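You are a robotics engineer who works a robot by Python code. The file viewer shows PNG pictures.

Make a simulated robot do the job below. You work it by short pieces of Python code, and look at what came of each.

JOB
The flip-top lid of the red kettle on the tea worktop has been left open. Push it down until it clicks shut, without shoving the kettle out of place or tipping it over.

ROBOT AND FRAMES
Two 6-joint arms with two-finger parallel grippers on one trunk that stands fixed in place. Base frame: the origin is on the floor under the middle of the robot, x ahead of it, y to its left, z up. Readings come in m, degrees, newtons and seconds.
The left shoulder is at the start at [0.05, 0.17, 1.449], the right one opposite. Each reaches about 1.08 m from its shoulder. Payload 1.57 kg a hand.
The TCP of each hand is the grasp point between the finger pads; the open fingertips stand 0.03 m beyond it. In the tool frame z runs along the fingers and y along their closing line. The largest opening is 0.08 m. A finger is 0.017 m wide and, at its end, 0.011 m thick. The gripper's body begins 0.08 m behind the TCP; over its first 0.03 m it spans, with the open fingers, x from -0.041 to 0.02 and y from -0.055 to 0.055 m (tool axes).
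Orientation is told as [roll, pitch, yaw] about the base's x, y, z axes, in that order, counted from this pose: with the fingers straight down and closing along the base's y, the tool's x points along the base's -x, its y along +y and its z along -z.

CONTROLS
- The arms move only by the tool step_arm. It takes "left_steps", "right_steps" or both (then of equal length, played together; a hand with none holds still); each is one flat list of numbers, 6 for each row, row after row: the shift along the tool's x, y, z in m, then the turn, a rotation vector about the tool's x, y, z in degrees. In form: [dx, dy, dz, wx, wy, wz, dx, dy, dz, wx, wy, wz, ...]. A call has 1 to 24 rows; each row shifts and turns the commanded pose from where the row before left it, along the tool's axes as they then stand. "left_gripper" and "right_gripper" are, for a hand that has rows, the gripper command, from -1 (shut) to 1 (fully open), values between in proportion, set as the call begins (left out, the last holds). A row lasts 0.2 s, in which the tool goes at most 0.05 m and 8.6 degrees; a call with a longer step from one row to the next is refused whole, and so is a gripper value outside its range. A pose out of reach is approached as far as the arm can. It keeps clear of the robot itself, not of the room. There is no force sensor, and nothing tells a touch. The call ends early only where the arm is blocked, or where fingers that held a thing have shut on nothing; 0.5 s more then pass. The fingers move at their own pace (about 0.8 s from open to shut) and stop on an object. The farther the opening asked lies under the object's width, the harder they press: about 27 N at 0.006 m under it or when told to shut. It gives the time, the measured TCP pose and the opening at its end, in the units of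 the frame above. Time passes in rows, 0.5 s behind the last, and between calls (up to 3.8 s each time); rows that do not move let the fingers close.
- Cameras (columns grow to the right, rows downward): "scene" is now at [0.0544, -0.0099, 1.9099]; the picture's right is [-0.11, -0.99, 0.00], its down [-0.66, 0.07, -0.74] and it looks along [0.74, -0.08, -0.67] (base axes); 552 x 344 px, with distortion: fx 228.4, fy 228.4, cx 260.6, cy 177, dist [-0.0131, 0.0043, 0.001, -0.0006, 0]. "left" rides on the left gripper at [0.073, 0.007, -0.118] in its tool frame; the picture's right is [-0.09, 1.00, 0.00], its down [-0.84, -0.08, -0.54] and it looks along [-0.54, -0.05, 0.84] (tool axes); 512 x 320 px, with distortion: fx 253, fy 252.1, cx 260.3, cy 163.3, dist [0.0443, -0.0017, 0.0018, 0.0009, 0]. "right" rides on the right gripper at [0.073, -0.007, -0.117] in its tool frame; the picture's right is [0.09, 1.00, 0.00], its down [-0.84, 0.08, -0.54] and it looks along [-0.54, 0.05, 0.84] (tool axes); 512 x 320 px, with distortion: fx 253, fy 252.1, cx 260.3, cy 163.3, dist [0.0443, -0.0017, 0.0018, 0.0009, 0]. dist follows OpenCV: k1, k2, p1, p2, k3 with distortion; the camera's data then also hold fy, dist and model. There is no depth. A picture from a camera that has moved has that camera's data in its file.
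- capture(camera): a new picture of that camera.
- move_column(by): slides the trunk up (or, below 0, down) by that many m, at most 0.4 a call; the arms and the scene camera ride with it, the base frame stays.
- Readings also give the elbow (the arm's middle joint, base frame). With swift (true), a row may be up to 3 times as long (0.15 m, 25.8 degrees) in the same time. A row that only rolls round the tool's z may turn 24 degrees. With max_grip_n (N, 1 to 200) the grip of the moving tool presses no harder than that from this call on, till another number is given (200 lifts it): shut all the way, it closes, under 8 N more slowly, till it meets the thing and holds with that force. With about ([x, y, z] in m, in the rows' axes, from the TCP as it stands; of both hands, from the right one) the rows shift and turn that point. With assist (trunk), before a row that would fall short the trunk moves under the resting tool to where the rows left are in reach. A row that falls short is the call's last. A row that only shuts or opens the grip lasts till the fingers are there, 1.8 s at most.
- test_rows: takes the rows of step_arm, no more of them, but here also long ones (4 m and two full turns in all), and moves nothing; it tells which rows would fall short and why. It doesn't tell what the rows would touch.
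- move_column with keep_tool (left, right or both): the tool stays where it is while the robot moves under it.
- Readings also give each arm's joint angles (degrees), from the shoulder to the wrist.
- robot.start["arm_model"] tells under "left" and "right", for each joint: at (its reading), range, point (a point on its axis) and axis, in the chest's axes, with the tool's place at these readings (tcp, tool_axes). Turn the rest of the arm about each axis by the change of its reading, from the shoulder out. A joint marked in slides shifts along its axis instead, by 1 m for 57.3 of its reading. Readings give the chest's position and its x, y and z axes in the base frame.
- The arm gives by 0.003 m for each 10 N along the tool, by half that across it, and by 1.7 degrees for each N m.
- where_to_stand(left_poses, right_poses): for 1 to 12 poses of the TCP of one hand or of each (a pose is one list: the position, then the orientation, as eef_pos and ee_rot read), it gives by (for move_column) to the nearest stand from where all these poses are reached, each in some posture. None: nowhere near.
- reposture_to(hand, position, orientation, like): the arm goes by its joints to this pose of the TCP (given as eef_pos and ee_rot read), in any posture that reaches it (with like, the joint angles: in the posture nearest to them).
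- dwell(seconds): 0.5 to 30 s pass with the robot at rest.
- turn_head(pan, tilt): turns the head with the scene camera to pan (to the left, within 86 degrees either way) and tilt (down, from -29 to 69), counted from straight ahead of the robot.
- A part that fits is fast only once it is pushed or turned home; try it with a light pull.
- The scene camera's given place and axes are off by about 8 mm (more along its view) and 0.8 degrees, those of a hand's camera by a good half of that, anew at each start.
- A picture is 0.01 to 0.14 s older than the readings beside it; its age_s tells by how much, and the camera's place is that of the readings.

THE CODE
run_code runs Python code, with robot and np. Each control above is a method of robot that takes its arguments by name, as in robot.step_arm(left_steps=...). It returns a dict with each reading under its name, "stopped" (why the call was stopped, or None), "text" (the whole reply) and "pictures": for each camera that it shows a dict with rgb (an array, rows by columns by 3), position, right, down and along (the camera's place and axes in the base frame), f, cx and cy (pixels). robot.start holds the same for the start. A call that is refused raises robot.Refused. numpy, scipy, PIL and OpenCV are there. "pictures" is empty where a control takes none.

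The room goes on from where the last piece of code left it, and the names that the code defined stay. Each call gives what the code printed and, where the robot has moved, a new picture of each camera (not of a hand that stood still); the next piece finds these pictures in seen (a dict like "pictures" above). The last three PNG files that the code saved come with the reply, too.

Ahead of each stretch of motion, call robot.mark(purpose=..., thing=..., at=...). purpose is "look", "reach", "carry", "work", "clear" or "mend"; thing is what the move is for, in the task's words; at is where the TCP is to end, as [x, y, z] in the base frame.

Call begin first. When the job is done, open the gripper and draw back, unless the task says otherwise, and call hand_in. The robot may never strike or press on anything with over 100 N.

Request:
begin()

```text
The code runs in /workdir/runs/start0.
clock: 0.0
left_eef_pos: [0.7937, 0.1705, 1.2268]
left_ee_rot: [0.0, -0.1, 0.1]
left_grip_width: 0.0804
left_joint angles: [0.0, 0.0, 9.3, 10.2, 0.0, -89.9, 0.0]
left_elbow: [0.6944, 0.1702, 1.4508]
right_eef_pos: [0.7932, -0.17, 1.2274]
right_ee_rot: [0.0, 0.1, -0.1]
right_grip_width: 0.0799
right_joint angles: [0.0, 0.0, 8.6, 11.0, 0.0, -90.0, 0.0]
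right_elbow: [0.6895, -0.1703, 1.4507]
trunk travel left (down, up): [-0.954, 0.016]
chest position: [0.0038, -0.0001, 1.4474]
chest axes: [[1.0, 0.0, -0.0018], [0.0, 1.0, 0.0], [0.0018, 0.0, 1.0]]
head pan, tilt: [-6.2, 41.8]
at 0 s; pictures: scene, right, left
```

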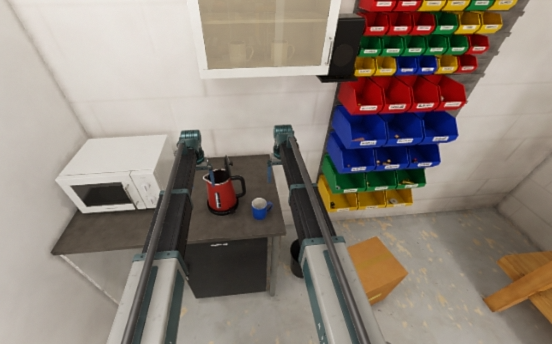

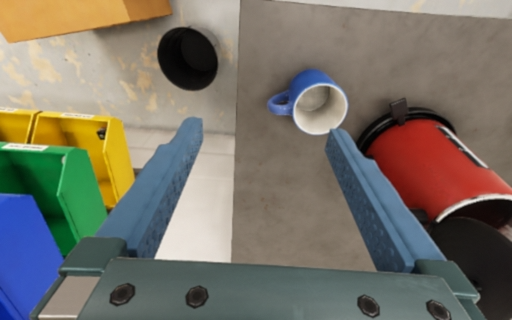

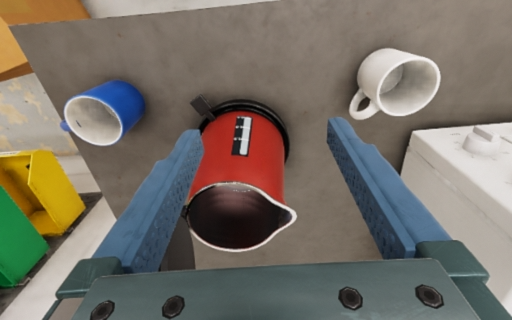

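```python
from PIL import Image
import cv2
S=robot.start
print(S.keys())
for k,p in S['pictures'].items():
    print(k,{a:(np.round(b,4).tolist() if a not in('model',) else b) for a,b in p.items() if a!='rgb'})
def save(p,name,box=None,s=3):
    im=Image.fromarray(p['rgb'])
    if box: im=im.crop(box)
    im=im.resize((im.width*s,im.height*s),Image.BICUBIC); im.save(name)
P0=S['pictures']
save(P0['scene'],'a.png',(170,130,300,240),8)
save(P0['left'],'b.png',None,3)
save(P0['right'],'c.png',None,3)
print(S['arm_model'])
```

```text
dict_keys(['stopped', 'text', 'clock', 'left_eef_pos', 'left_ee_rot', 'left_grip_width', 'left_joint angles', 'left_elbow', 'right_eef_pos', 'right_ee_rot', 'right_grip_width', 'right_joint angles', 'right_elbow', 'trunk travel left (down, up)', 'chest position', 'chest axes', 'head pan, tilt', 'pictures', 'arm_model'])
scene {'position': [0.0544, -0.0099, 1.9099], 'right': [-0.1082, -0.9941, 0.0002], 'down': [-0.6645, 0.0722, -0.7437], 'along': [0.7394, -0.0806, -0.6685], 'f': 228.4, 'cx': 260.6, 'cy': 177.0, 'fy': 228.4, 'dist': [-0.0131, 0.0043, 0.001, -0.0006, 0.0], 'model': 'radial', 'age_s': 0.048}
right {'position': [0.7202, -0.1766, 1.3444], 'right': [-0.0927, 0.9957, -0.001], 'down': [0.8367, 0.0784, 0.542], 'along': [0.5397, 0.0495, -0.8403], 'f': 253.0, 'cx': 260.3, 'cy': 163.3, 'fy': 252.1, 'dist': [0.0443, -0.0017, 0.0018, 0.0009, 0.0], 'model': 'radial', 'age_s': 0.021}
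left {'position': [0.7206, 0.1767, 1.345], 'right': [0.0929, 0.9956, -0.0014], 'down': [0.8377, -0.0773, 0.5407], 'along': [0.5382, -0.0514, -0.8412], 'f': 253.0, 'cx': 260.3, 'cy': 163.3, 'fy': 252.1, 'dist': [0.0443, -0.0017, 0.0018, 0.0009, 0.0], 'model': 'radial', 'age_s': 0.018}
{'left': {'at': [0.01, 0.0, 9.33, 10.23, 0.01, -89.94, -0.02], 'range': [[-107.0, 107.0], [0.0, 0.0], [0.0, 14.0], [0.0, 14.0], [-164.0, 164.0], [-115.0, 115.0], [-172.0, 172.0]], 'point': [[0.0476, 0.17, -0.1092], [0.0474, 0.17, 0.0008], [0.4903, 0.17, 0.0016], [0.6888, 0.1701, 0.0019], [0.6888, 0.1701, 0.0019], [0.7888, 0.1701, 0.0021], [0.789, 0.1701, -0.0629]], 'axis': [[-0.0018, 0.0, 1.0], [0.0, 0.0, 0.0], [1.0, 0.0001, 0.0018], [1.0, 0.0001, 0.0018], [-1.0, -0.0001, -0.0018], [0.0001, -1.0, 0.0002], [-0.0029, 0.0002, 1.0]], 'slides': [False, False, True, True, False, False, False], 'tcp': [0.7894, 0.17, -0.2179], 'tool_axes': [[-1.0, 0.0002, -0.0029], [0.0002, 1.0, -0.0002], [0.0029, -0.0002, -1.0]]}, 'right': {'at': [0.0, 0.01, 8.6, 10.97, 0.0, -89.96, 0.0], 'range': [[-107.0, 107.0], [0.0, 0.0], [0.0, 14.0], [0.0, 14.0], [-164.0, 164.0], [-115.0, 115.0], [-172.0, 172.0]], 'point': [[0.0476, -0.17, -0.1092], [0.0474, -0.17, 0.0008], [0.4775, -0.17, 0.0016], [0.6889, -0.17, 0.0019], [0.6889, -0.17, 0.0019], [0.7889, -0.17, 0.0021], [0.789, -0.17, -0.0629]], 'axis': [[0.0018, 0.0, -1.0], [0.0, 0.0, 0.0], [1.0, 0.0, 0.0018], [1.0, 0.0, 0.0018], [1.0, 0.0, 0.0018], [0.0, -1.0, 0.0001], [0.0025, -0.0001, -1.0]], 'slides': [False, False, True, True, False, False, False], 'tcp': [0.7894, -0.17, -0.2179], 'tool_axes': [[-1.0, 0.0, -0.0025], [0.0, 1.0, -0.0001], [0.0025, -0.0001, -1.0]]}}
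at 0 s; pictures: a.png, b.png, c.png
```

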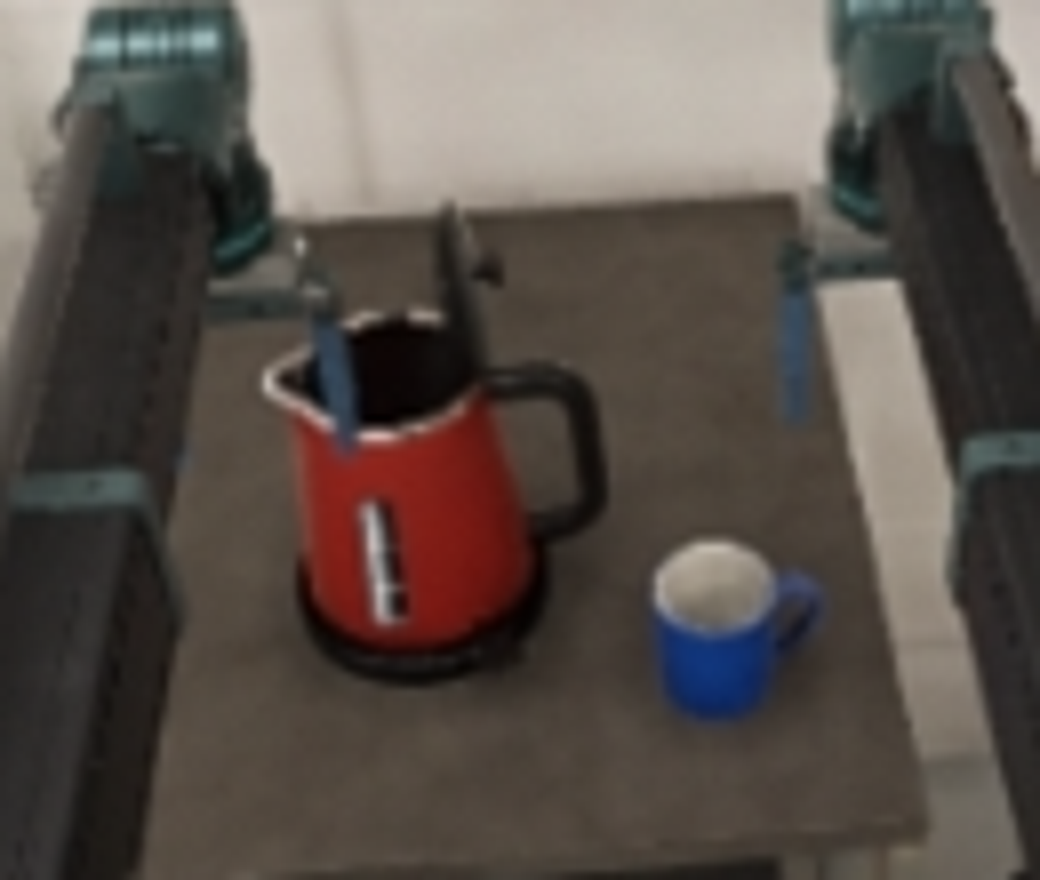

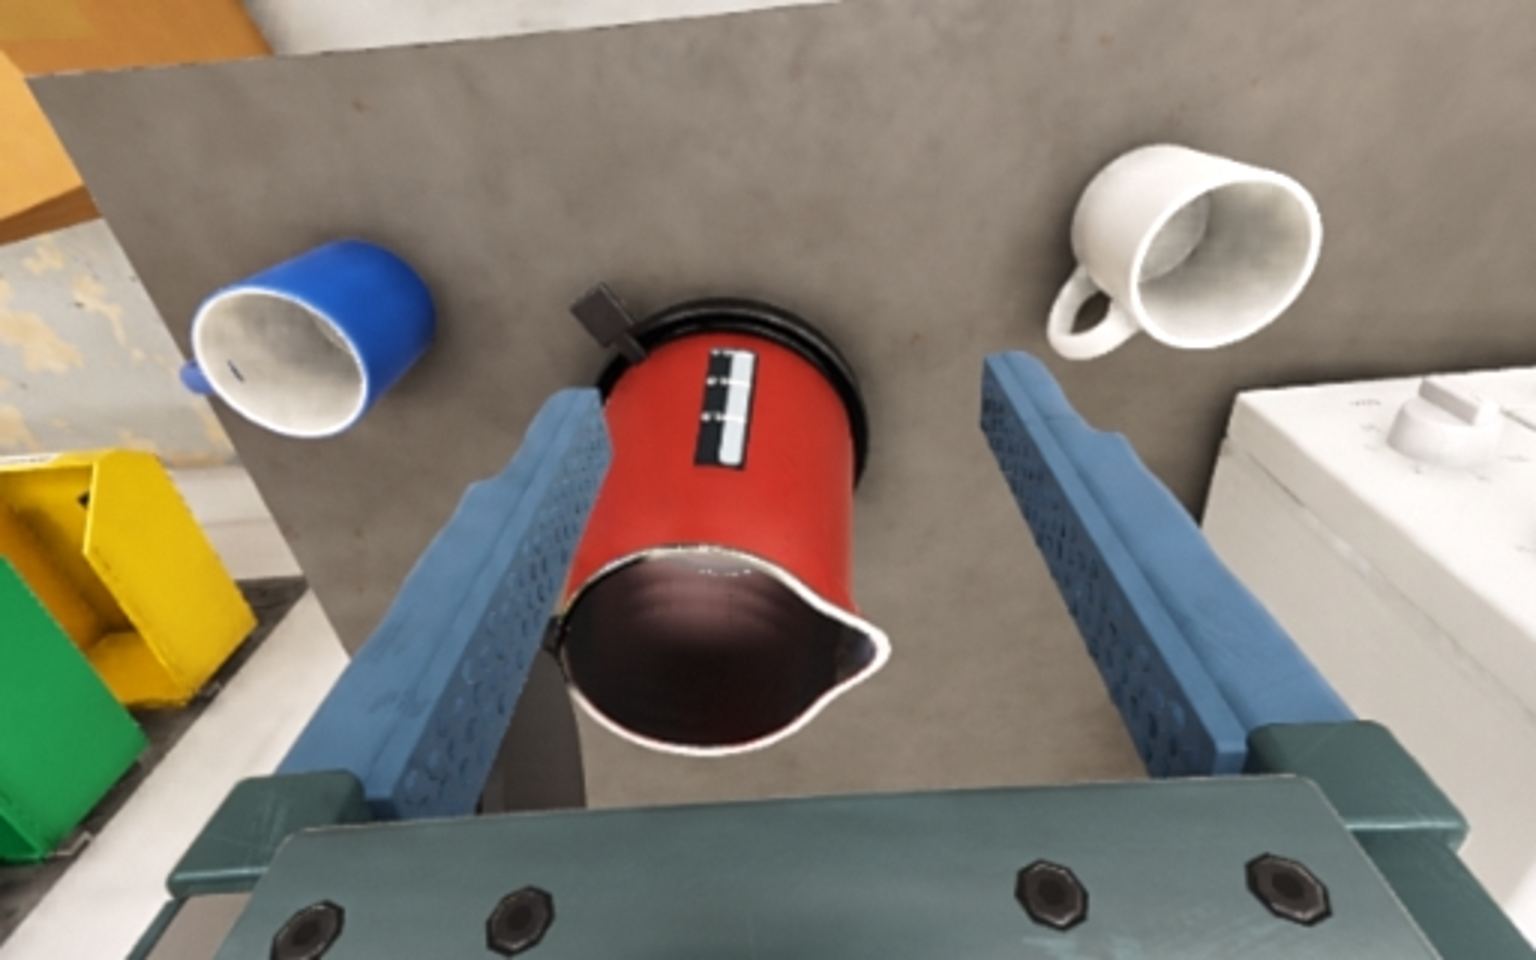

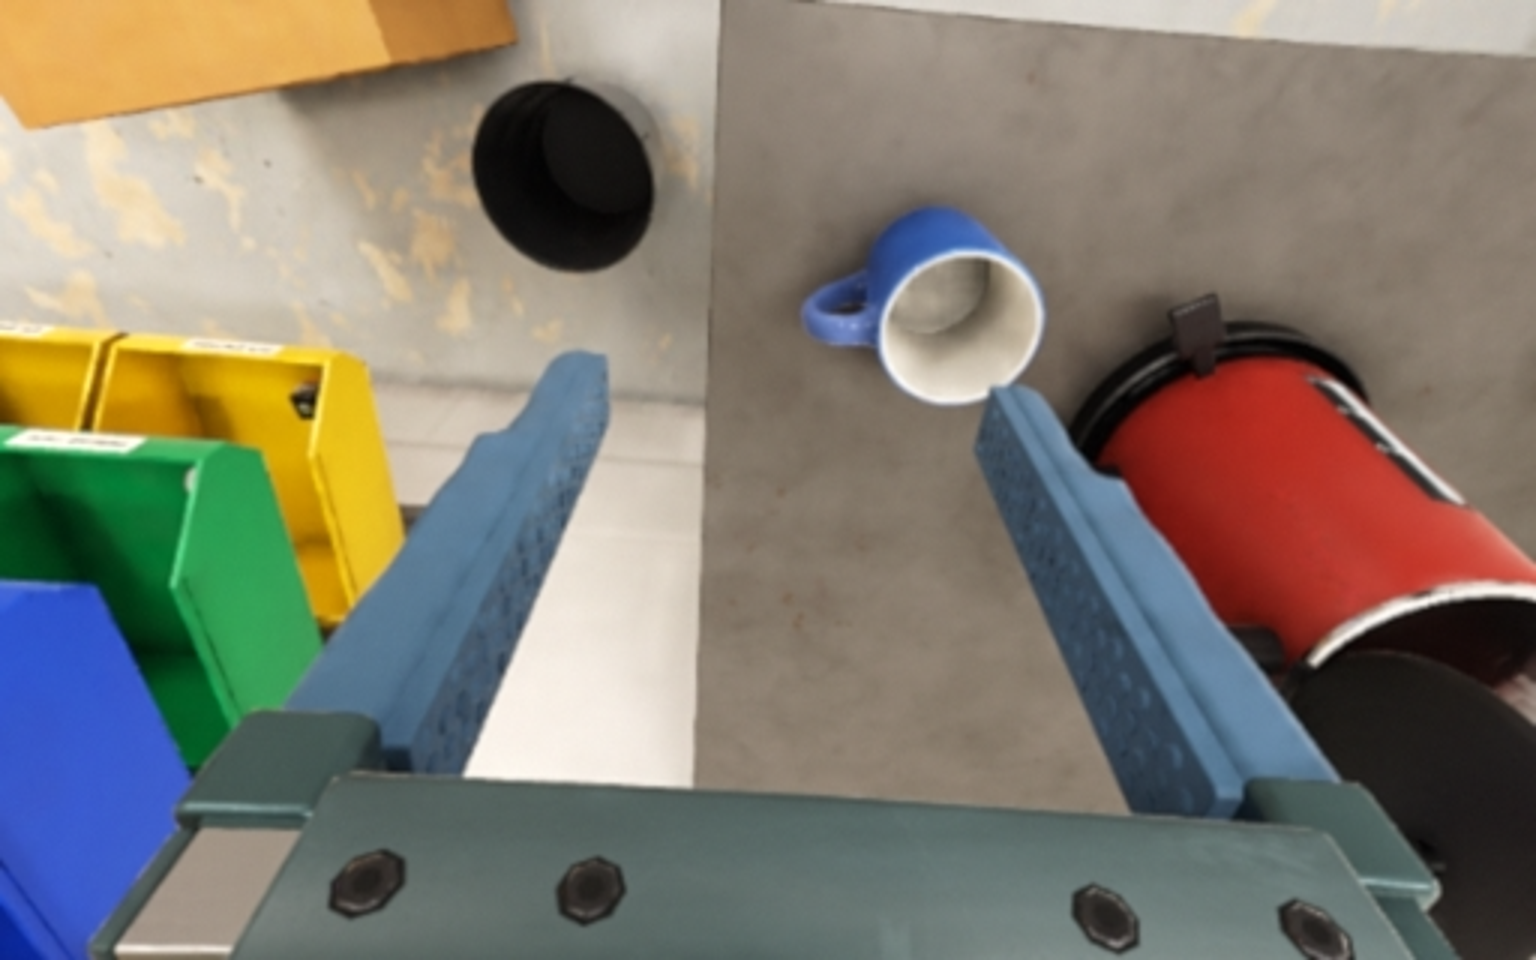

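```python
def cap(c,n=4):
    ps=[robot.capture(camera=c)['pictures'][c] for i in range(n)]
    p=dict(ps[-1]); p['rgb']=np.clip(np.mean([q['rgb'].astype(float) for q in ps],0),0,255).astype(np.uint8)
    return p
A={c:cap(c,3) for c in('scene','left','right')}
def K(p): return np.array([[p['f'],0,p['cx']],[0,p['fy'],p['cy']],[0,0,1.]])
def R(p): return np.array([p['right'],p['down'],p['along']])
def ray(p,uv):
    x=cv2.undistortPoints(np.array([[uv]],float),K(p),np.array(p['dist']))[0,0]
    d=R(p).T@np.array([x[0],x[1],1]); return np.array(p['position']),d/np.linalg.norm(d)
def proj(p,X):
    X=np.atleast_2d(X); c=(X-np.array(p['position']))@R(p).T
    return cv2.projectPoints(c,np.zeros(3),np.zeros(3),K(p),np.array(p['dist']))[0][:,0]
def tri(*obs):
    M=np.zeros((3,3));b=np.zeros(3)
    for p,uv in obs:
        o,d=ray(p,uv);Q=np.eye(3)-np.outer(d,d);M+=Q;b+=Q@o
    X=np.linalg.solve(M,b)
    return X,[np.round(proj(p,X)[0]-uv,1) for p,uv in obs]
def atz(p,uv,z):
    o,d=ray(p,uv);return o+d*(z-o[2])/d[2]
from PIL import ImageDraw
def zoom(p,name,box,s,gam=1,pts=None,grid=10):
    a=(255*(p['rgb']/255.)**gam).astype(np.uint8)
    im=Image.fromarray(a).crop(box); im=im.resize((im.width*s,im.height*s),Image.BICUBIC)
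    d=ImageDraw.Draw(im)
    if grid:
      for u in range((box[0]//grid+1)*grid,box[2],grid):
        x=(u-box[0]+.5)*s; d.line([x,0,x,8],fill='yellow'); d.text((x+2,8),str(u),fill='yellow')
      for v in range((box[1]//grid+1)*grid,box[3],grid):
        y=(v-box[1]+.5)*s; d.line([0,y,8,y],fill='yellow'); d.text((10,y-4),str(v),fill='yellow')
    if pts is not None:
        for u,v in pts:
            x=(u-box[0]+.5)*s;y=(v-box[1]+.5)*s; d.ellipse([x-1.5,y-1.5,x+1.5,y+1.5],fill='lime')
    im.save(name)
zoom(A['scene'],'a.png',(195,145,260,220),14,0.6)
zoom(A['left'],'b.png',(150,85,310,280),6,0.6)
zoom(A['right'],'c.png',(345,85,512,320),5,0.5)
```

```text
at 0 s; pictures: a.png, b.png, c.png
```

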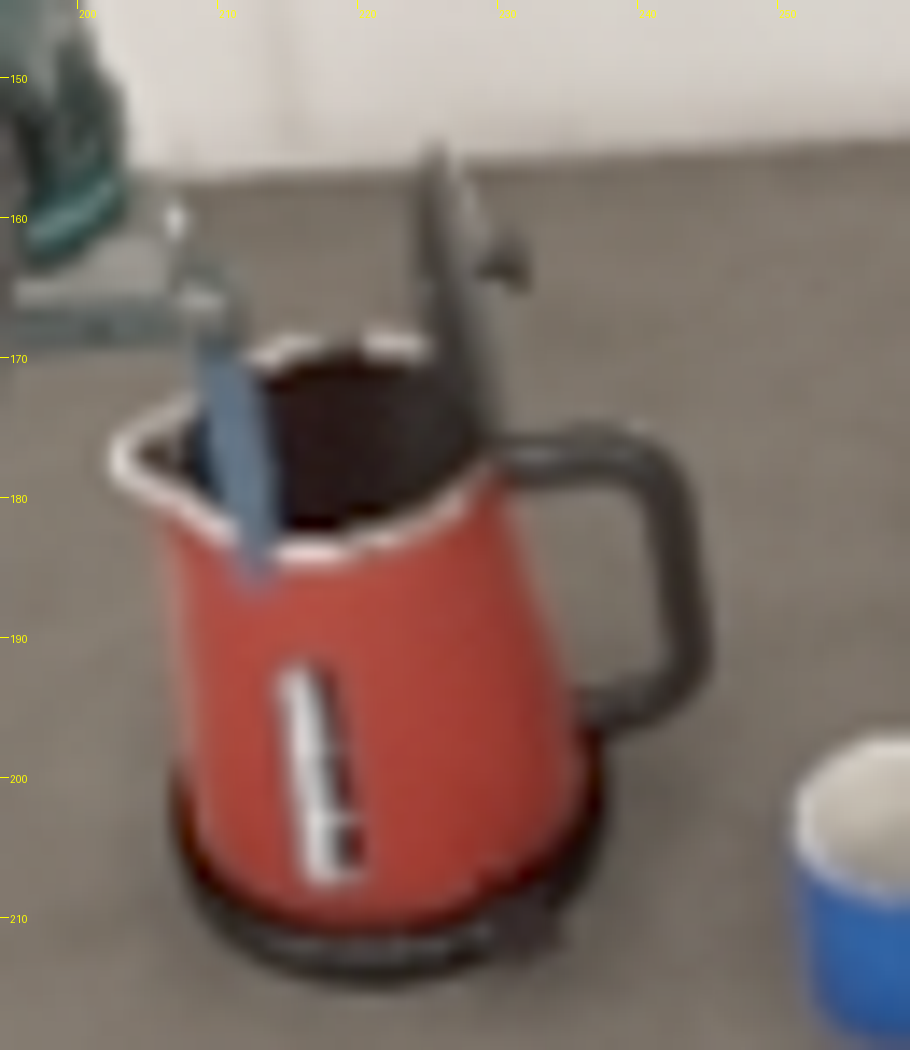

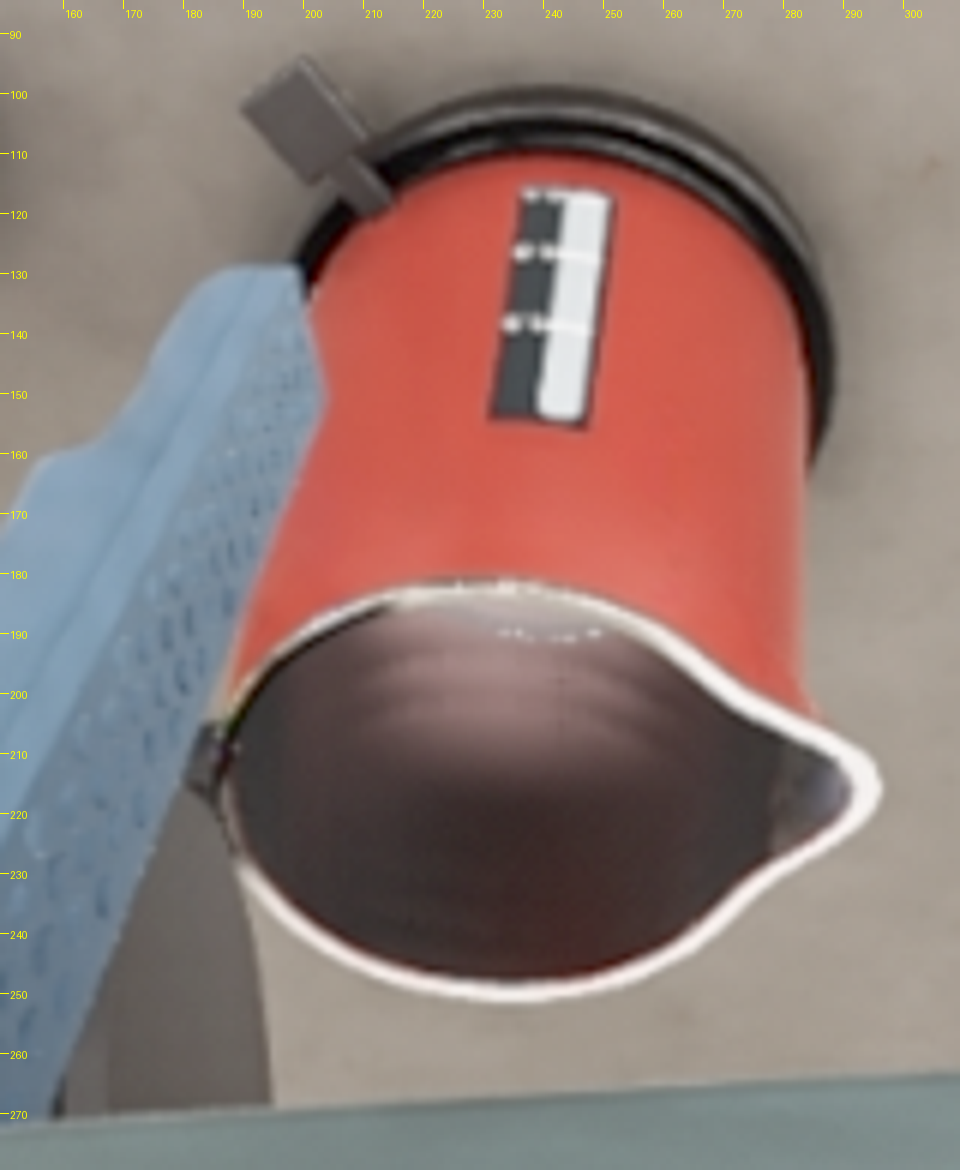

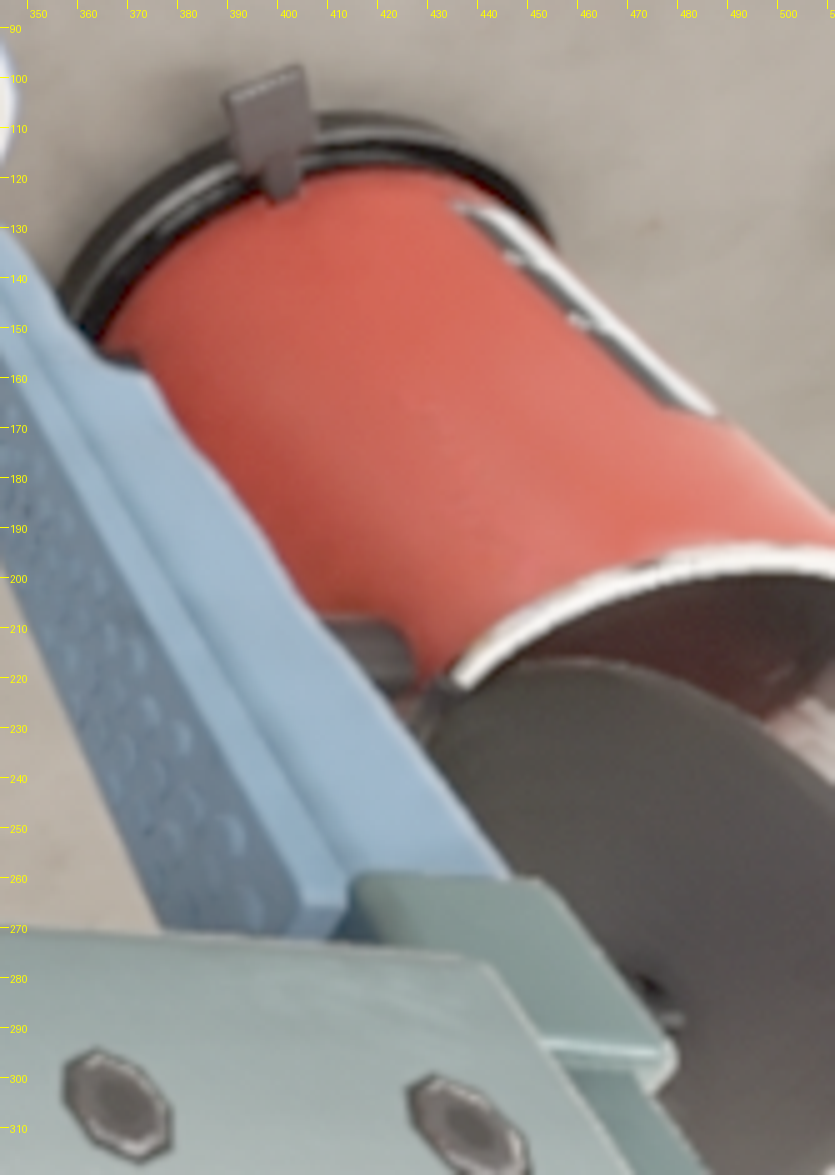

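```python
Sc,L,Rr=A['scene'],A['left'],A['right']
for n,o in dict(sw1=[(L,(200,94)),(Rr,(404.5,97.5))],sw2=[(L,(189.5,102)),(Rr,(389,103.5))],
 t1=[(L,(238,116.5)),(Rr,(437,125.7))],t2=[(L,(236.5,126.3)),(Rr,(447.5,136))],t3=[(L,(234.8,138.2)),(Rr,(460,148.5))],
 spout=[(L,(294,216)),(Sc,(203.2,177.3))],gtop=[(L,(243,154)),(Sc,(215.3,192.3))],gtop3=[(L,(243,154)),(Rr,(486,167.3))],
 mug=[(L,(92.5,120)),(Rr,(320,109))],mug3=[(L,(92.5,120)),(Rr,(320,109)),(Sc,(259,202.7))],
 hinge=[(L,(185,205)),(Rr,(434,221))]).items():
    X,e=tri(*o);print(n,X.round(4),e)
rimL=[(187,215),(190,230),(200,239.5),(215,247),(234,250),(250,248),(262,243),(200,190),(215,184),(230,182),(245,184),(258,190),(190,199)]
rimR=[(437,220.5),(445,213),(455,206),(470,200),(485,197),(500,196),(510,197)]
rimS=[(217,184),(222,183),(226,180.8),(210,182),(215,169.2),(222,168.8),(224,169.2)]
from scipy.optimize import least_squares
th=np.linspace(0,2*np.pi,1441)
def circ(c,r): return np.c_[c[0]+r*np.cos(th),c[1]+r*np.sin(th),np.full_like(th,c[2])]
def res(q,obs):
    C=circ(q[:3],q[3]);out=[]
    for p,pts in obs:
        pp=proj(p,C)
        for u in pts: out.append(np.min(np.linalg.norm(pp-u,axis=1)))
    return out
for obs in ([(L,rimL),(Rr,rimR)],[(L,rimL),(Sc,rimS)],[(L,rimL),(Rr,rimR),(Sc,rimS)]):
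    r=least_squares(res,[0.98,0.13,1.08,0.06],args=(obs,),diff_step=1e-3);print(r.x.round(4),np.round(r.fun,1))
```

```text
sw1 [0.8358 0.0672 0.9382] [array([-0.3, -1.7]), array([-0.4,  1.7])]
sw2 [0.8477 0.0469 0.9375] [array([-0.3, -1.6]), array([-0.3,  1.6])]
t1 [0.8715 0.1255 0.9582] [array([-0.2, -1.8]), array([-0.3,  1.7])]
t2 [0.8749 0.1251 0.9888] [array([-0.2, -1.8]), array([-0.3,  1.8])]
t3 [0.8788 0.1247 1.021 ] [array([-0.2, -1.9]), array([-0.3,  1.9])]
spout [0.9582 0.1942 1.1131] [array([-2.3,  4.2]), array([-0.6,  1. ])]
gtop [0.8831 0.1353 1.0734] [array([-3.1,  3.3]), array([-0.8,  0.8])]
gtop3 [0.8853 0.1379 1.0573] [array([-0.2, -1.8]), array([-0.1,  1.7])]
mug [ 0.8445 -0.0797  0.997 ] [array([-0.2, -1. ]), array([-0.1,  1. ])]
mug3 [ 0.8455 -0.0824  1.0043] [array([-4.7,  1.8]), array([-1.2,  3.4]), array([-1. ,  1.5])]
hinge [0.9318 0.0617 1.1076] [array([-0.,  4.]), array([-0., -4.])]
[0.9516 0.1194 1.1102 0.0598] [1.7 0.8 0.5 0.6 0.4 0.2 0.2 0.6 1.1 0.9 1.  2.  0.2 1.9 0.5 1.  1.5 1.5
 1.9 2.2]
[0.9468 0.1203 1.1167 0.0577] [1.6 0.4 0.1 0.1 0.2 0.2 0.4 0.5 0.3 0.7 0.6 0.4 0.6 1.9 1.5 0.7 2.8 2.1
 2.5 2.7]
[0.9518 0.1193 1.1104 0.0599] [1.8 0.6 0.3 0.4 0.2 0.1 0.4 0.5 0.9 0.6 0.8 1.8 0.1 1.8 0.4 1.1 1.7 1.7
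 2.1 2.4 2.4 2.1 1.5 3.1 2.2 2.5 2.6]
at 0 s; pictures: none, as the robot has not moved
```

```python
from scipy.spatial.transform import Rotation as Rot
def adj(p,d):
    q=dict(p);M=Rot.from_rotvec(d[3:]).as_matrix()
    q['position']=np.array(p['position'])+d[:3]
    for k in('right','down','along'): q[k]=M@np.array(p[k])
    return q
pts=[dict(L=(200,94),R=(404.5,97.5)),dict(L=(189.5,102),R=(389,103.5)),dict(L=(238,116.5),R=(437,125.7)),dict(L=(236.5,126.3),R=(447.5,136),S=(219,202.8)),dict(L=(234.8,138.2),R=(460,148.5),S=(218.2,198.5)),
 dict(L=(294,216),S=(203.2,177.3)),dict(L=(243,154),S=(215.3,192.3),R=(486,167.3)),dict(L=(92.5,120),R=(320,109),S=(259,202.7))]
cams=dict(L=L,R=Rr,S=Sc)
X0=[tri(*[(cams[k],v) for k,v in p.items()])[0] for p in pts]
def dcurve(pp,u):
    a=pp[:-1];b=pp[1:];ab=b-a;t=np.clip(((u-a)*ab).sum(1)/np.maximum((ab*ab).sum(1),1e-12),0,1)
    d=a+ab*t[:,None]-u;n=np.linalg.norm(d,axis=1);i=n.argmin();return n[i]*np.sign(ab[i,0]*d[i,1]-ab[i,1]*d[i,0])
def f(q):
    c={k:adj(cams[k],q[6*i:6*i+6]) for i,k in enumerate('LRS')}
    out=list(q[:18]/np.array(([.003]*3+[.006]*3)*2+[.006]*3+[.01]*3))
    C=circ(q[18:21],q[21])[::4]
    for k,pl in (('L',rimL[1:]),('R',rimR),('S',rimS)):
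        pp=proj(c[k],C); out+=[dcurve(pp,np.array(u))/.7 for u in pl]
    for i,p in enumerate(pts):
        for k,v in p.items(): out+=list((proj(c[k],q[22+3*i:25+3*i])[0]-v)/.6)
    return np.array(out)
r=least_squares(f,np.r_[np.zeros(18),.95,.12,1.11,.06,np.ravel(X0)],x_scale=.01)
q=r.x;print(q[:18].reshape(3,6).round(4),q[18:22].round(4),q[22:].reshape(-1,3).round(4),r.fun.round(1))
D={k:q[6*i:6*i+6] for i,k in enumerate('LRS')}
cc={k:adj(cams[k],D[k]) for k in 'LRS'}
rc=q[18:21];rr=q[21]
print('hinge L',[atz(cc['L'],u,rc[2]+.003).round(4) for u in((185,204.5),(184,218))], 'spout',atz(cc['L'],(294,216),rc[2]))
print('knob',tri((cc['S'],(230.8,163)),(cc['R'],(470,288))))
for u in((225.5,154.8),(230.8,163),(228,164),(229.5,175)):
    o,d=ray(cc['S'],u);print(u,o+d*(0.943-o[0])/d[0])
print('worktop', [atz(cc['S'],u,0.90).round(3) for u in((230,156),(269,154.5),(286,234))])
for dz in(0.02,0.05,0.1):
    print(robot.test_rows(right_steps=[-0.15,0.17,dz,0,0,0])['text'])
print(robot.where_to_stand(right_poses=[[0.95,0.14,1.15,0,0,0]])['text'])
```

```text
[[-0.0007  0.0008  0.0005 -0.0004  0.0041  0.0033]
 [ 0.0009 -0.0012  0.0003  0.     -0.0025 -0.0045]
 [-0.0007  0.0014 -0.0033  0.0017  0.0086  0.0028]] [0.9503 0.1196 1.1108 0.0589] [[ 0.8373  0.0672  0.9351]
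 [ 0.8493  0.0467  0.9344]
 [ 0.8736  0.1261  0.9546]
 [ 0.8771  0.1258  0.9854]
 [ 0.8811  0.1255  1.0176]
 [ 0.975   0.2011  1.0868]
 [ 0.8878  0.1386  1.0544]
 [ 0.8459 -0.081   0.9947]] [-0.2  0.3  0.2 -0.1  0.7  0.5  0.3 -0.4  0.1  0.  -0.4 -0.8 -0.1  0.2
 -0.6  0.2  0.9  0.3 -0.2  0.2  0.  -0.1 -0.2 -0.1  0.   0.1 -0.5 -0.7
  0.5 -0.1  1.2  0.2 -1.1 -0.9  0.   0.4  0.7 -0.2 -0.1  0.1  0.6 -0.
 -0.1 -0.2 -0.  -0.1 -0.   0.1 -0.  -0.1 -0.   0.1 -0.  -0.1 -0.   0.1
  0.1 -0.3  0.   0.2  0.5 -0.1  0.2 -0.5 -0.   0.3  0.7 -0.7 -0.   0.
 -0.   0.  -0.1  0.  -0.2  0.3  0.   0.  -0.1  0.5 -0.1 -0.4 -0.8  0.3]
hinge L [array([0.9177, 0.068 , 1.1138]), array([0.9395, 0.0613, 1.1138])] spout [0.95136922 0.19890283 1.11076492]
knob (array([0.9428084 , 0.04560553, 1.19649049]), [array([0. , 0.1]), array([0.1, 0.4])])
(225.5, 154.8) [0.943      0.06620165 1.24883174]
(230.8, 163) [0.943      0.04556942 1.19676431]
(228, 164) [0.943      0.05981175 1.19164131]
(229.5, 175) [0.943      0.05914408 1.118406  ]
worktop [array([1.397, 0.073, 0.9  ]), array([ 1.384, -0.211,  0.9  ]), array([ 0.704, -0.208,  0.9  ])]
right hand would fall short: row 1 (row 1: the arm can't take that pose from this posture; short by 0.205 m and 0.0 degrees; no clear posture reaches the last pose from here; with assist the robot looks for a place from which the rows are in reach)
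right hand would fall short: row 1 (row 1: the arm can't take that pose from this posture; short by 0.221 m and 0.0 degrees; no clear posture reaches the last pose from here; with assist the robot looks for a place from which the rows are in reach)
right hand would fall short: row 1 (row 1: the arm can't take that pose from this posture; short by 0.245 m and 0.0 degrees; no clear posture reaches the last pose from here; with assist the robot looks for a place from which the rows are in reach)
by: None
at 0 s; pictures: scene
```

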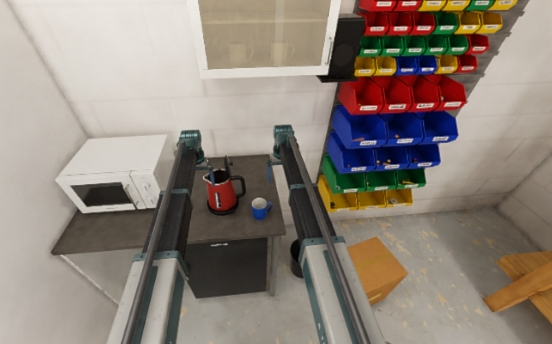

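```python
for st in ([0,0,.005,0,0,0],[0,0,.02,0,0,0],[0,0,.05,0,0,0],[0,0,-.01,0,0,0],[-.1,0,0,0,0,0],[-.1,-.15,0,0,0,0],[-.05,-.15,0,0,0,0],[0,0,0,0,-10,0],[0,0,0,0,-30,0],[0,0,0,10,0,0]):
    print(st,robot.test_rows(left_steps=st)['text'])
for pose in ([0.95,0.14,1.15,0,-25,0],[0.95,0.14,1.15,0,25,0],[0.93,0.02,1.25,0,-25,0],[0.93,0.02,1.25,0,-45,0],[0.9,0.14,1.15,0,0,0]):
    print(pose,robot.where_to_stand(left_poses=[pose])['text'])
```

```text
[0, 0, 0.005, 0, 0, 0] left hand would fall short: row 1 (row 1: the arm can't take that pose from this posture; short by 0.005 m and 0.0 degrees; no clear posture reaches the last pose from here; with assist the robot looks for a place from which the rows are in reach)
[0, 0, 0.02, 0, 0, 0] left hand would fall short: row 1 (row 1: the arm can't take that pose from this posture; short by 0.02 m and 0.0 degrees; no clear posture reaches the last pose from here; with assist the robot looks for a place from which the rows are in reach)
[0, 0, 0.05, 0, 0, 0] left hand would fall short: row 1 (row 1: the arm can't take that pose from this posture; short by 0.049 m and 0.0 degrees; the last pose is in reach with the trunk moved by -0.05 m; with assist the robot looks for a place from which the rows are in reach)
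[0, 0, -0.01, 0, 0, 0] left hand would fall short: row 1 (row 1: the arm can't take that pose from this posture; short by 0.01 m and 0.0 degrees; no clear posture reaches the last pose from here; with assist the robot looks for a place from which the rows are in reach)
[-0.1, 0, 0, 0, 0, 0] every row is in reach
[-0.1, -0.15, 0, 0, 0, 0] every row is in reach
[-0.05, -0.15, 0, 0, 0, 0] every row is in reach
[0, 0, 0, 0, -10, 0] every row is in reach
[0, 0, 0, 0, -30, 0] left hand would fall short: row 1 (row 1: the arm can't take that pose from this posture; short by 0.002 m and 23.0 degrees; no clear posture reaches the last pose from here; it does with the tool turned by [0.0, 30.0, 0.0] degrees about the base axes; with assist the robot looks for a place from which the rows are in reach)
[0, 0, 0, 10, 0, 0] every row is in reach
[0.95, 0.14, 1.15, 0, -25, 0] by: -0.1
[0.95, 0.14, 1.15, 0, 25, 0] by: None
[0.93, 0.02, 1.25, 0, -25, 0] by: 0.0
[0.93, 0.02, 1.25, 0, -45, 0] by: None
[0.9, 0.14, 1.15, 0, 0, 0] by: None
at 0 s; pictures: scene
```

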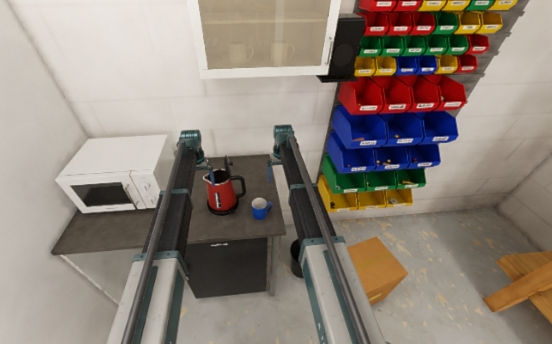

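```python
lidR=[(445,218),(455,216),(465,216),(475,218),(485,222),(497,229),(511,241)]
lidL=[(189.5,231),(192,243),(194,257),(195,268)]
lidS=[(225.5,154.8),(224,163),(224.6,168)]
def lidc(yaw,ang,dh,hz,r,t=0,n=361):
    u=np.array([np.sin(yaw),np.cos(yaw),0]);ax=np.array([np.cos(yaw),-np.sin(yaw),0]);z=np.array([0,0,1.])
    H=rc-u*dh+z*hz;e=u*np.cos(ang)+z*np.sin(ang);nn=-u*np.sin(ang)+z*np.cos(ang)
    a=np.linspace(0,2*np.pi,n)[:,None]
    return H+e*dh+nn*t+r*(np.cos(a)*ax+np.sin(a)*e)
def g(x):
    out=[(x[2]-.061)/.003,(x[3]-.004)/.003,(x[4]-.06)/.002,x[0]/.08]
    for k,pl,t in(('R',lidR,0),('L',lidL,-.003),('S',lidS,-.003)):
        pp=proj(cc[k],lidc(*x,t=t));out+=[dcurve(pp,np.array(u)) for u in pl]
    return out
r2=least_squares(g,[0,1.57,.061,.004,.06],x_scale=[.1,.1,.01,.01,.01]);print(np.degrees(r2.x[:2]),r2.x[2:],r2.fun.round(1))
C=np.r_[lidc(*r2.x,n=61),circ(rc,rr)[::24]]
zoom(A['scene'],'a.png',(195,145,260,220),12,0.6,proj(cc['S'],C))
zoom(A['right'],'c.png',(400,180,512,320),7,0.45,proj(cc['R'],C))

R0=np.diag([-1.,1,-1])
def Rof(rpy): return Rot.from_euler('xyz',rpy,degrees=True).as_matrix()@R0
def pose(tipxy,tilt,zw,yaw=0):
    M=Rof([0,-tilt,yaw]);d=M[:,2]
    tip=np.array([tipxy[0],tipxy[1],zw+.25*d[2]])
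    return tip-.03*d,M
def rows(p0,M0,poses):
    out=[]
    for p,M in poses:
        out+=list(M0.T@(p-p0))+list(Rot.from_matrix(M0.T@M).as_rotvec(degrees=True));p0,M0=p,M
    return [float(x) for x in out]
p0=np.array(S['left_eef_pos']);M0=Rof(S['left_ee_rot']);zw=p0[2]-.22*M0[2,2];print(zw)
w=np.array([.5,.9,1,1,1,1,1,.9,.5]);s=np.cumsum(w)/w.sum()
t0=p0+.03*M0[:,2]
reach=[pose(t0[:2]+(np.array([.925,.012])-t0[:2])*a,58*a,zw) for a in s]
for p,M in reach: print((p+.03*M[:,2]).round(3))
st=rows(p0,M0,reach);print(np.round(st,3).reshape(-1,6));print(robot.test_rows(left_steps=st)['text'])
```

```text
[-0.76378451 83.04076554] [0.05960016 0.00396806 0.06027715] [-0.5 -0.   0.1 -0.2  0.   0.3  0.  -0.2 -0.2 -0.2  0.3 -0.1 -0.1  0.1
  0.4 -0.7 -0.1 -0.3]
1.4467996649209232
[0.802 0.16  1.197]
[0.817 0.142 1.201]
[0.834 0.122 1.209]
[0.851 0.101 1.221]
[0.868 0.081 1.236]
[0.885 0.061 1.256]
[0.901 0.04  1.278]
[0.917 0.022 1.301]
[0.925 0.012 1.314]
[[-7.000e-03 -1.000e-02 -0.000e+00  3.000e-03 -3.618e+00  1.000e-01]
 [-1.200e-02 -1.800e-02 -2.000e-03  0.000e+00 -6.692e+00  0.000e+00]
 [-1.400e-02 -2.000e-02 -4.000e-03  0.000e+00 -7.436e+00  0.000e+00]
 [-1.600e-02 -2.000e-02 -6.000e-03  0.000e+00 -7.436e+00  0.000e+00]
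 [-1.800e-02 -2.000e-02 -7.000e-03  0.000e+00 -7.436e+00  0.000e+00]
 [-2.100e-02 -2.000e-02 -7.000e-03  0.000e+00 -7.436e+00  0.000e+00]
 [-2.300e-02 -2.000e-02 -6.000e-03  0.000e+00 -7.436e+00  0.000e+00]
 [-2.300e-02 -1.800e-02 -4.000e-03  0.000e+00 -6.692e+00  0.000e+00]
 [-1.400e-02 -1.000e-02 -1.000e-03  0.000e+00 -3.718e+00  0.000e+00]]
every row is in reach
at 0 s; pictures: scene, a.png, c.png
```

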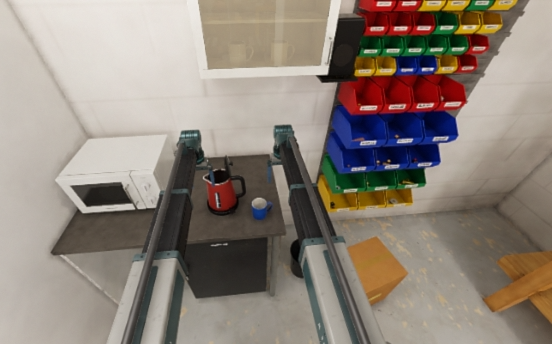

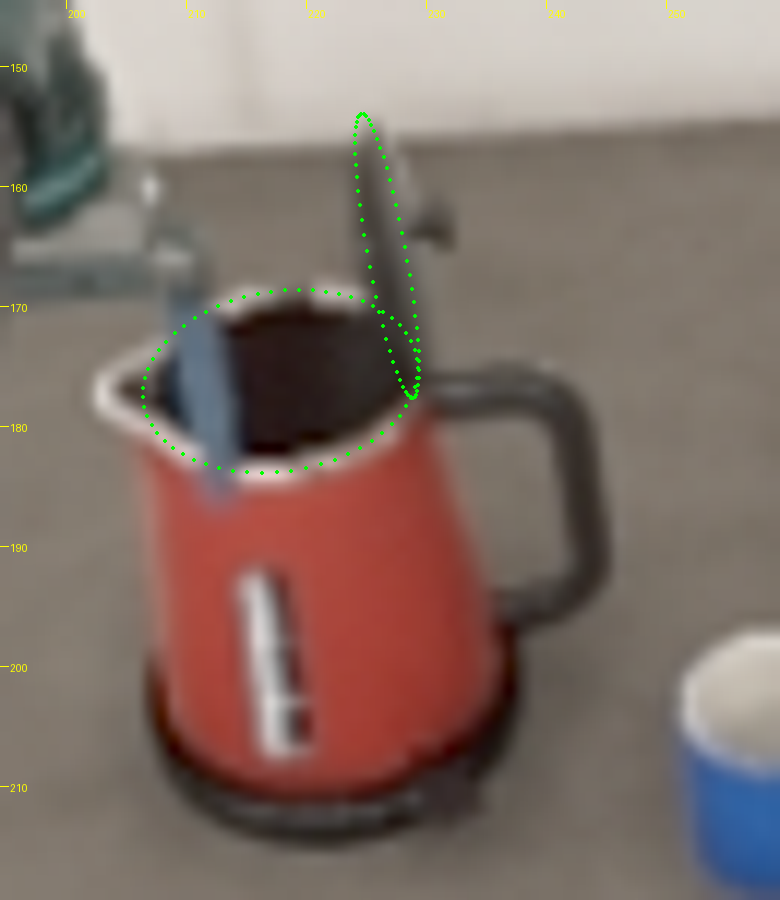

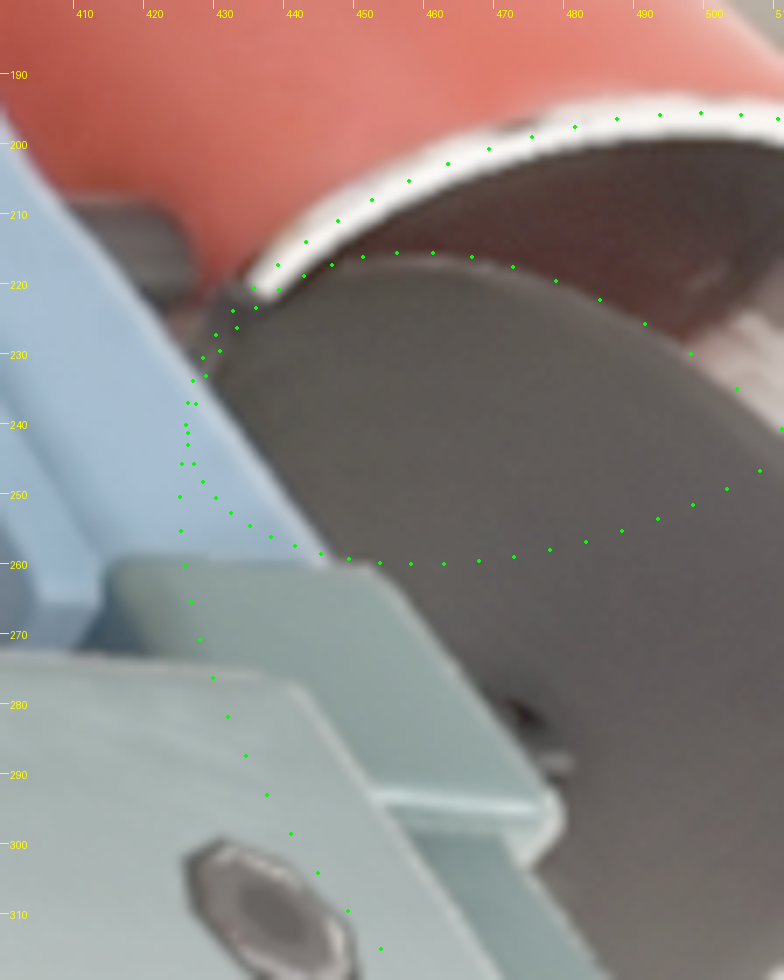

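```python
reach=[pose(t0[:2]+(np.array([.925,.02])-t0[:2])*a,58*a,zw) for a in s]
robot.mark(purpose="reach",thing="flip-top lid of the red kettle",at=[float(x) for x in reach[-1][0]])
o=robot.step_arm(left_steps=rows(p0,M0,reach),left_gripper=-1)
print(o['text'],reach[-1][0])
B={c:cap(c,3) for c in('left',)}
zoom(B['left'],'b.png',(130,0,512,240),4,0.6,grid=20)
```

```text
clock: 2.4
left_eef_pos: [0.8963, 0.0196, 1.3309]
left_ee_rot: [0.2, -58.0, -0.3]
left_grip_width: 0.0004
left_joint angles: [-12.8, 0.0, 7.5, 8.3, -19.5, -34.1, 23.0]
left_elbow: [0.6097, 0.0412, 1.4496]
right_eef_pos: [0.7934, -0.1702, 1.2275]
right_ee_rot: [0.0, 0.1, -0.1]
right_grip_width: 0.0799
right_joint angles: [0.0, 0.0, 8.6, 11.0, 0.0, -90.0, 0.0]
right_elbow: [0.6926, -0.1689, 1.448]
left joints allow a turn about the tool's z of: [190.0, -150.0]
trunk travel left (down, up): [-0.954, 0.016]
chest position: [0.0037, -0.0004, 1.4474]
chest axes: [[1.0, 0.0, -0.0017], [0.0, 1.0, 0.0002], [0.0017, -0.0002, 1.0]]
head pan, tilt: [-6.2, 41.8] [0.89955856 0.02       1.33021743]
at 2 s; pictures: scene, left, b.png
```

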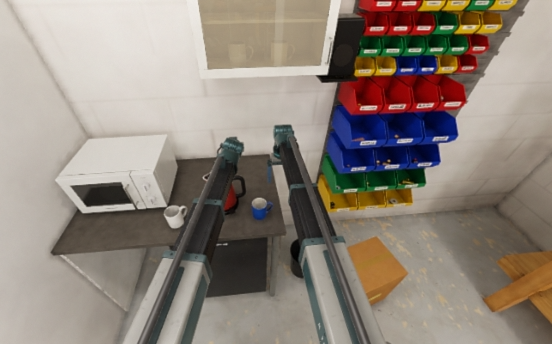

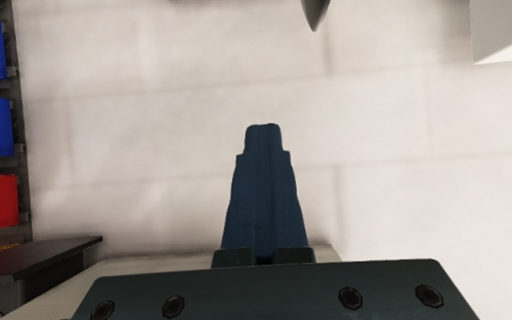

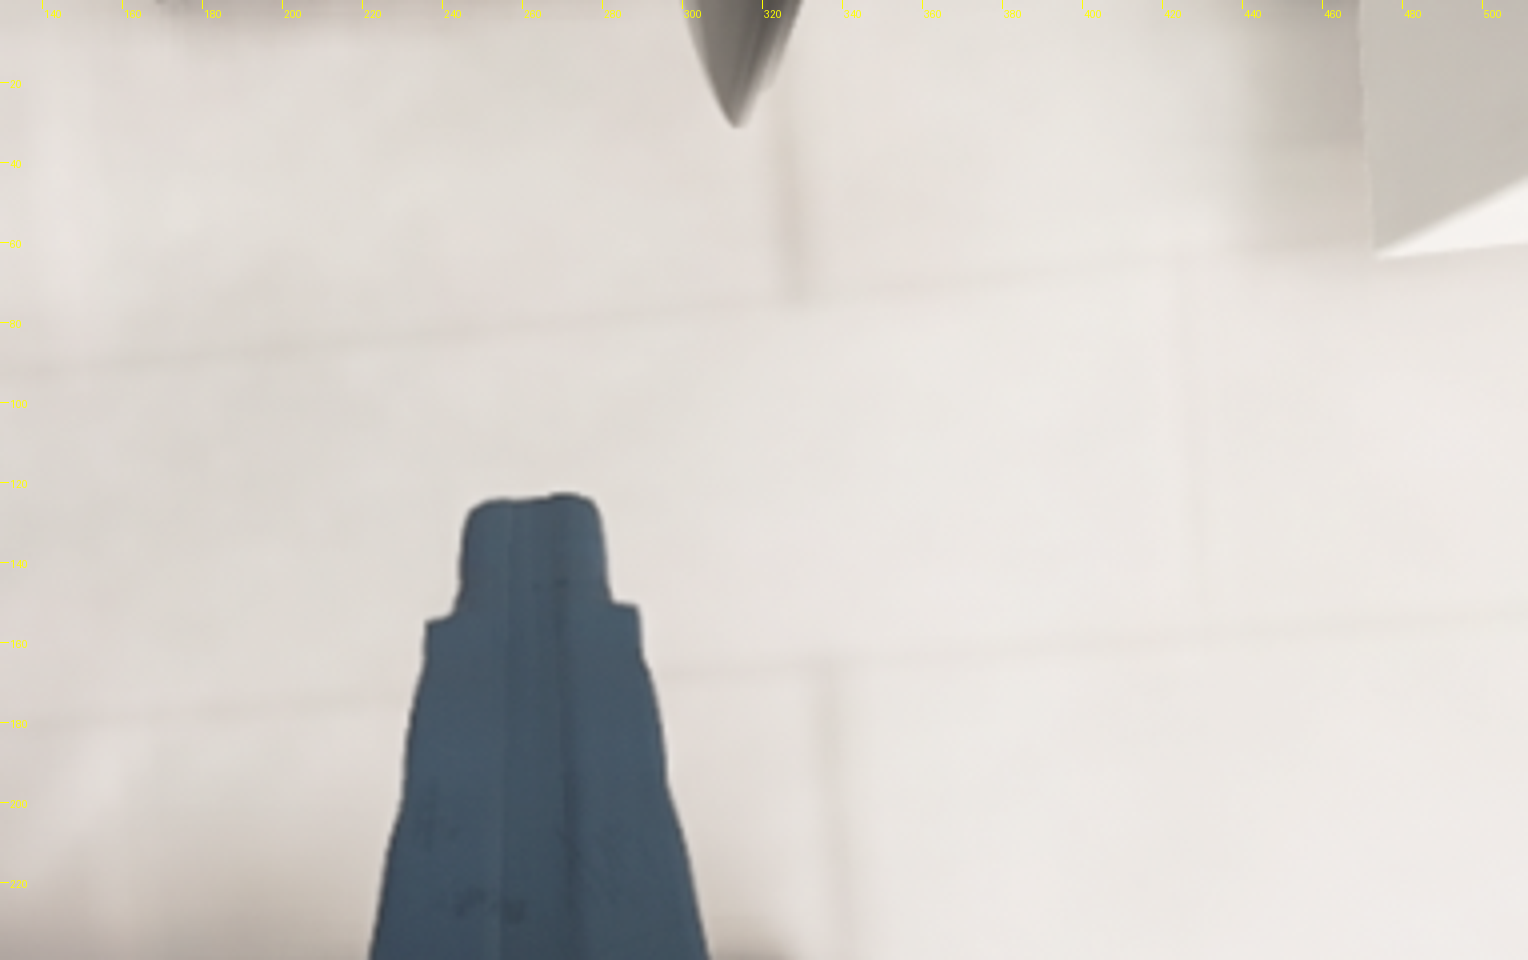

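```python
def adjL(p):
    # carry the start's correction along with the camera
    T=R(p).T@R(L)
    return adj(p,np.r_[T@D['L'][:3],T@D['L'][3:]])
pl=adjL(B['left'])
pp=proj(pl,lidc(*r2.x));print(pp[pp[:,1].argmax()], 'seen (313.5,31)')
p1=np.array(o['left_eef_pos']);M1=Rof(o['left_ee_rot'])
print('tip',proj(pl,[p1+M1@np.array([.0085,y,.03]) for y in(-.011,0,.011)]))
print('mugs',atz(cc['S'],(172,211),.995),atz(cc['S'],(259,202.7),.995))
```

```text
[318.24236325  35.16525207] seen (313.5,31)
tip [[239.36487809 127.30941054]
 [256.71074952 125.88734932]
 [274.18008557 124.44375341]]
mugs [0.83784962 0.36260695 0.995     ] [ 0.84646025 -0.08355921  0.995     ]
at 2 s; pictures: none, as the robot has not moved
```

```python
robot.mark(purpose="reach",thing="flip-top lid of the red kettle",at=[float(p1[0]),float(p1[1]),float(p1[2]-.105)])
o=robot.move_column(by=-0.105)
print(o['text'])
C2={c:cap(c,3) for c in('left','right','scene')}
pl=adjL(C2['left'])
zoom(C2['left'],'b.png',(200,0,480,220),5,0.6,proj(pl,C),grid=20)
zoom(C2['right'],'c.png',(300,100,512,320),4,0.5,proj(adj(C2['right'],D['R']),C),grid=20)
```

```text
clock: 4.2
left_eef_pos: [0.8979, 0.0199, 1.2266]
left_ee_rot: [0.2, -57.9, -0.3]
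left_grip_width: 0.0004
left_joint angles: [-12.8, 0.0, 7.5, 8.3, -19.4, -34.2, 23.0]
left_elbow: [0.6127, 0.0454, 1.3475]
right_eef_pos: [0.7921, -0.1684, 1.1233]
right_ee_rot: [0.0, 0.1, -0.1]
right_grip_width: 0.0799
right_joint angles: [0.0, 0.0, 8.6, 11.0, 0.0, -90.0, 0.0]
right_elbow: [0.6933, -0.1711, 1.3469]
trunk travel left (down, up): [-0.849, 0.121]
chest position: [0.0012, 0.0003, 1.3442]
chest axes: [[1.0, 0.0, -0.0016], [0.0, 1.0, 0.0002], [0.0016, -0.0002, 1.0]]
head pan, tilt: [-6.2, 41.8]
at 4 s; pictures: scene, right, left, b.png, c.png
```

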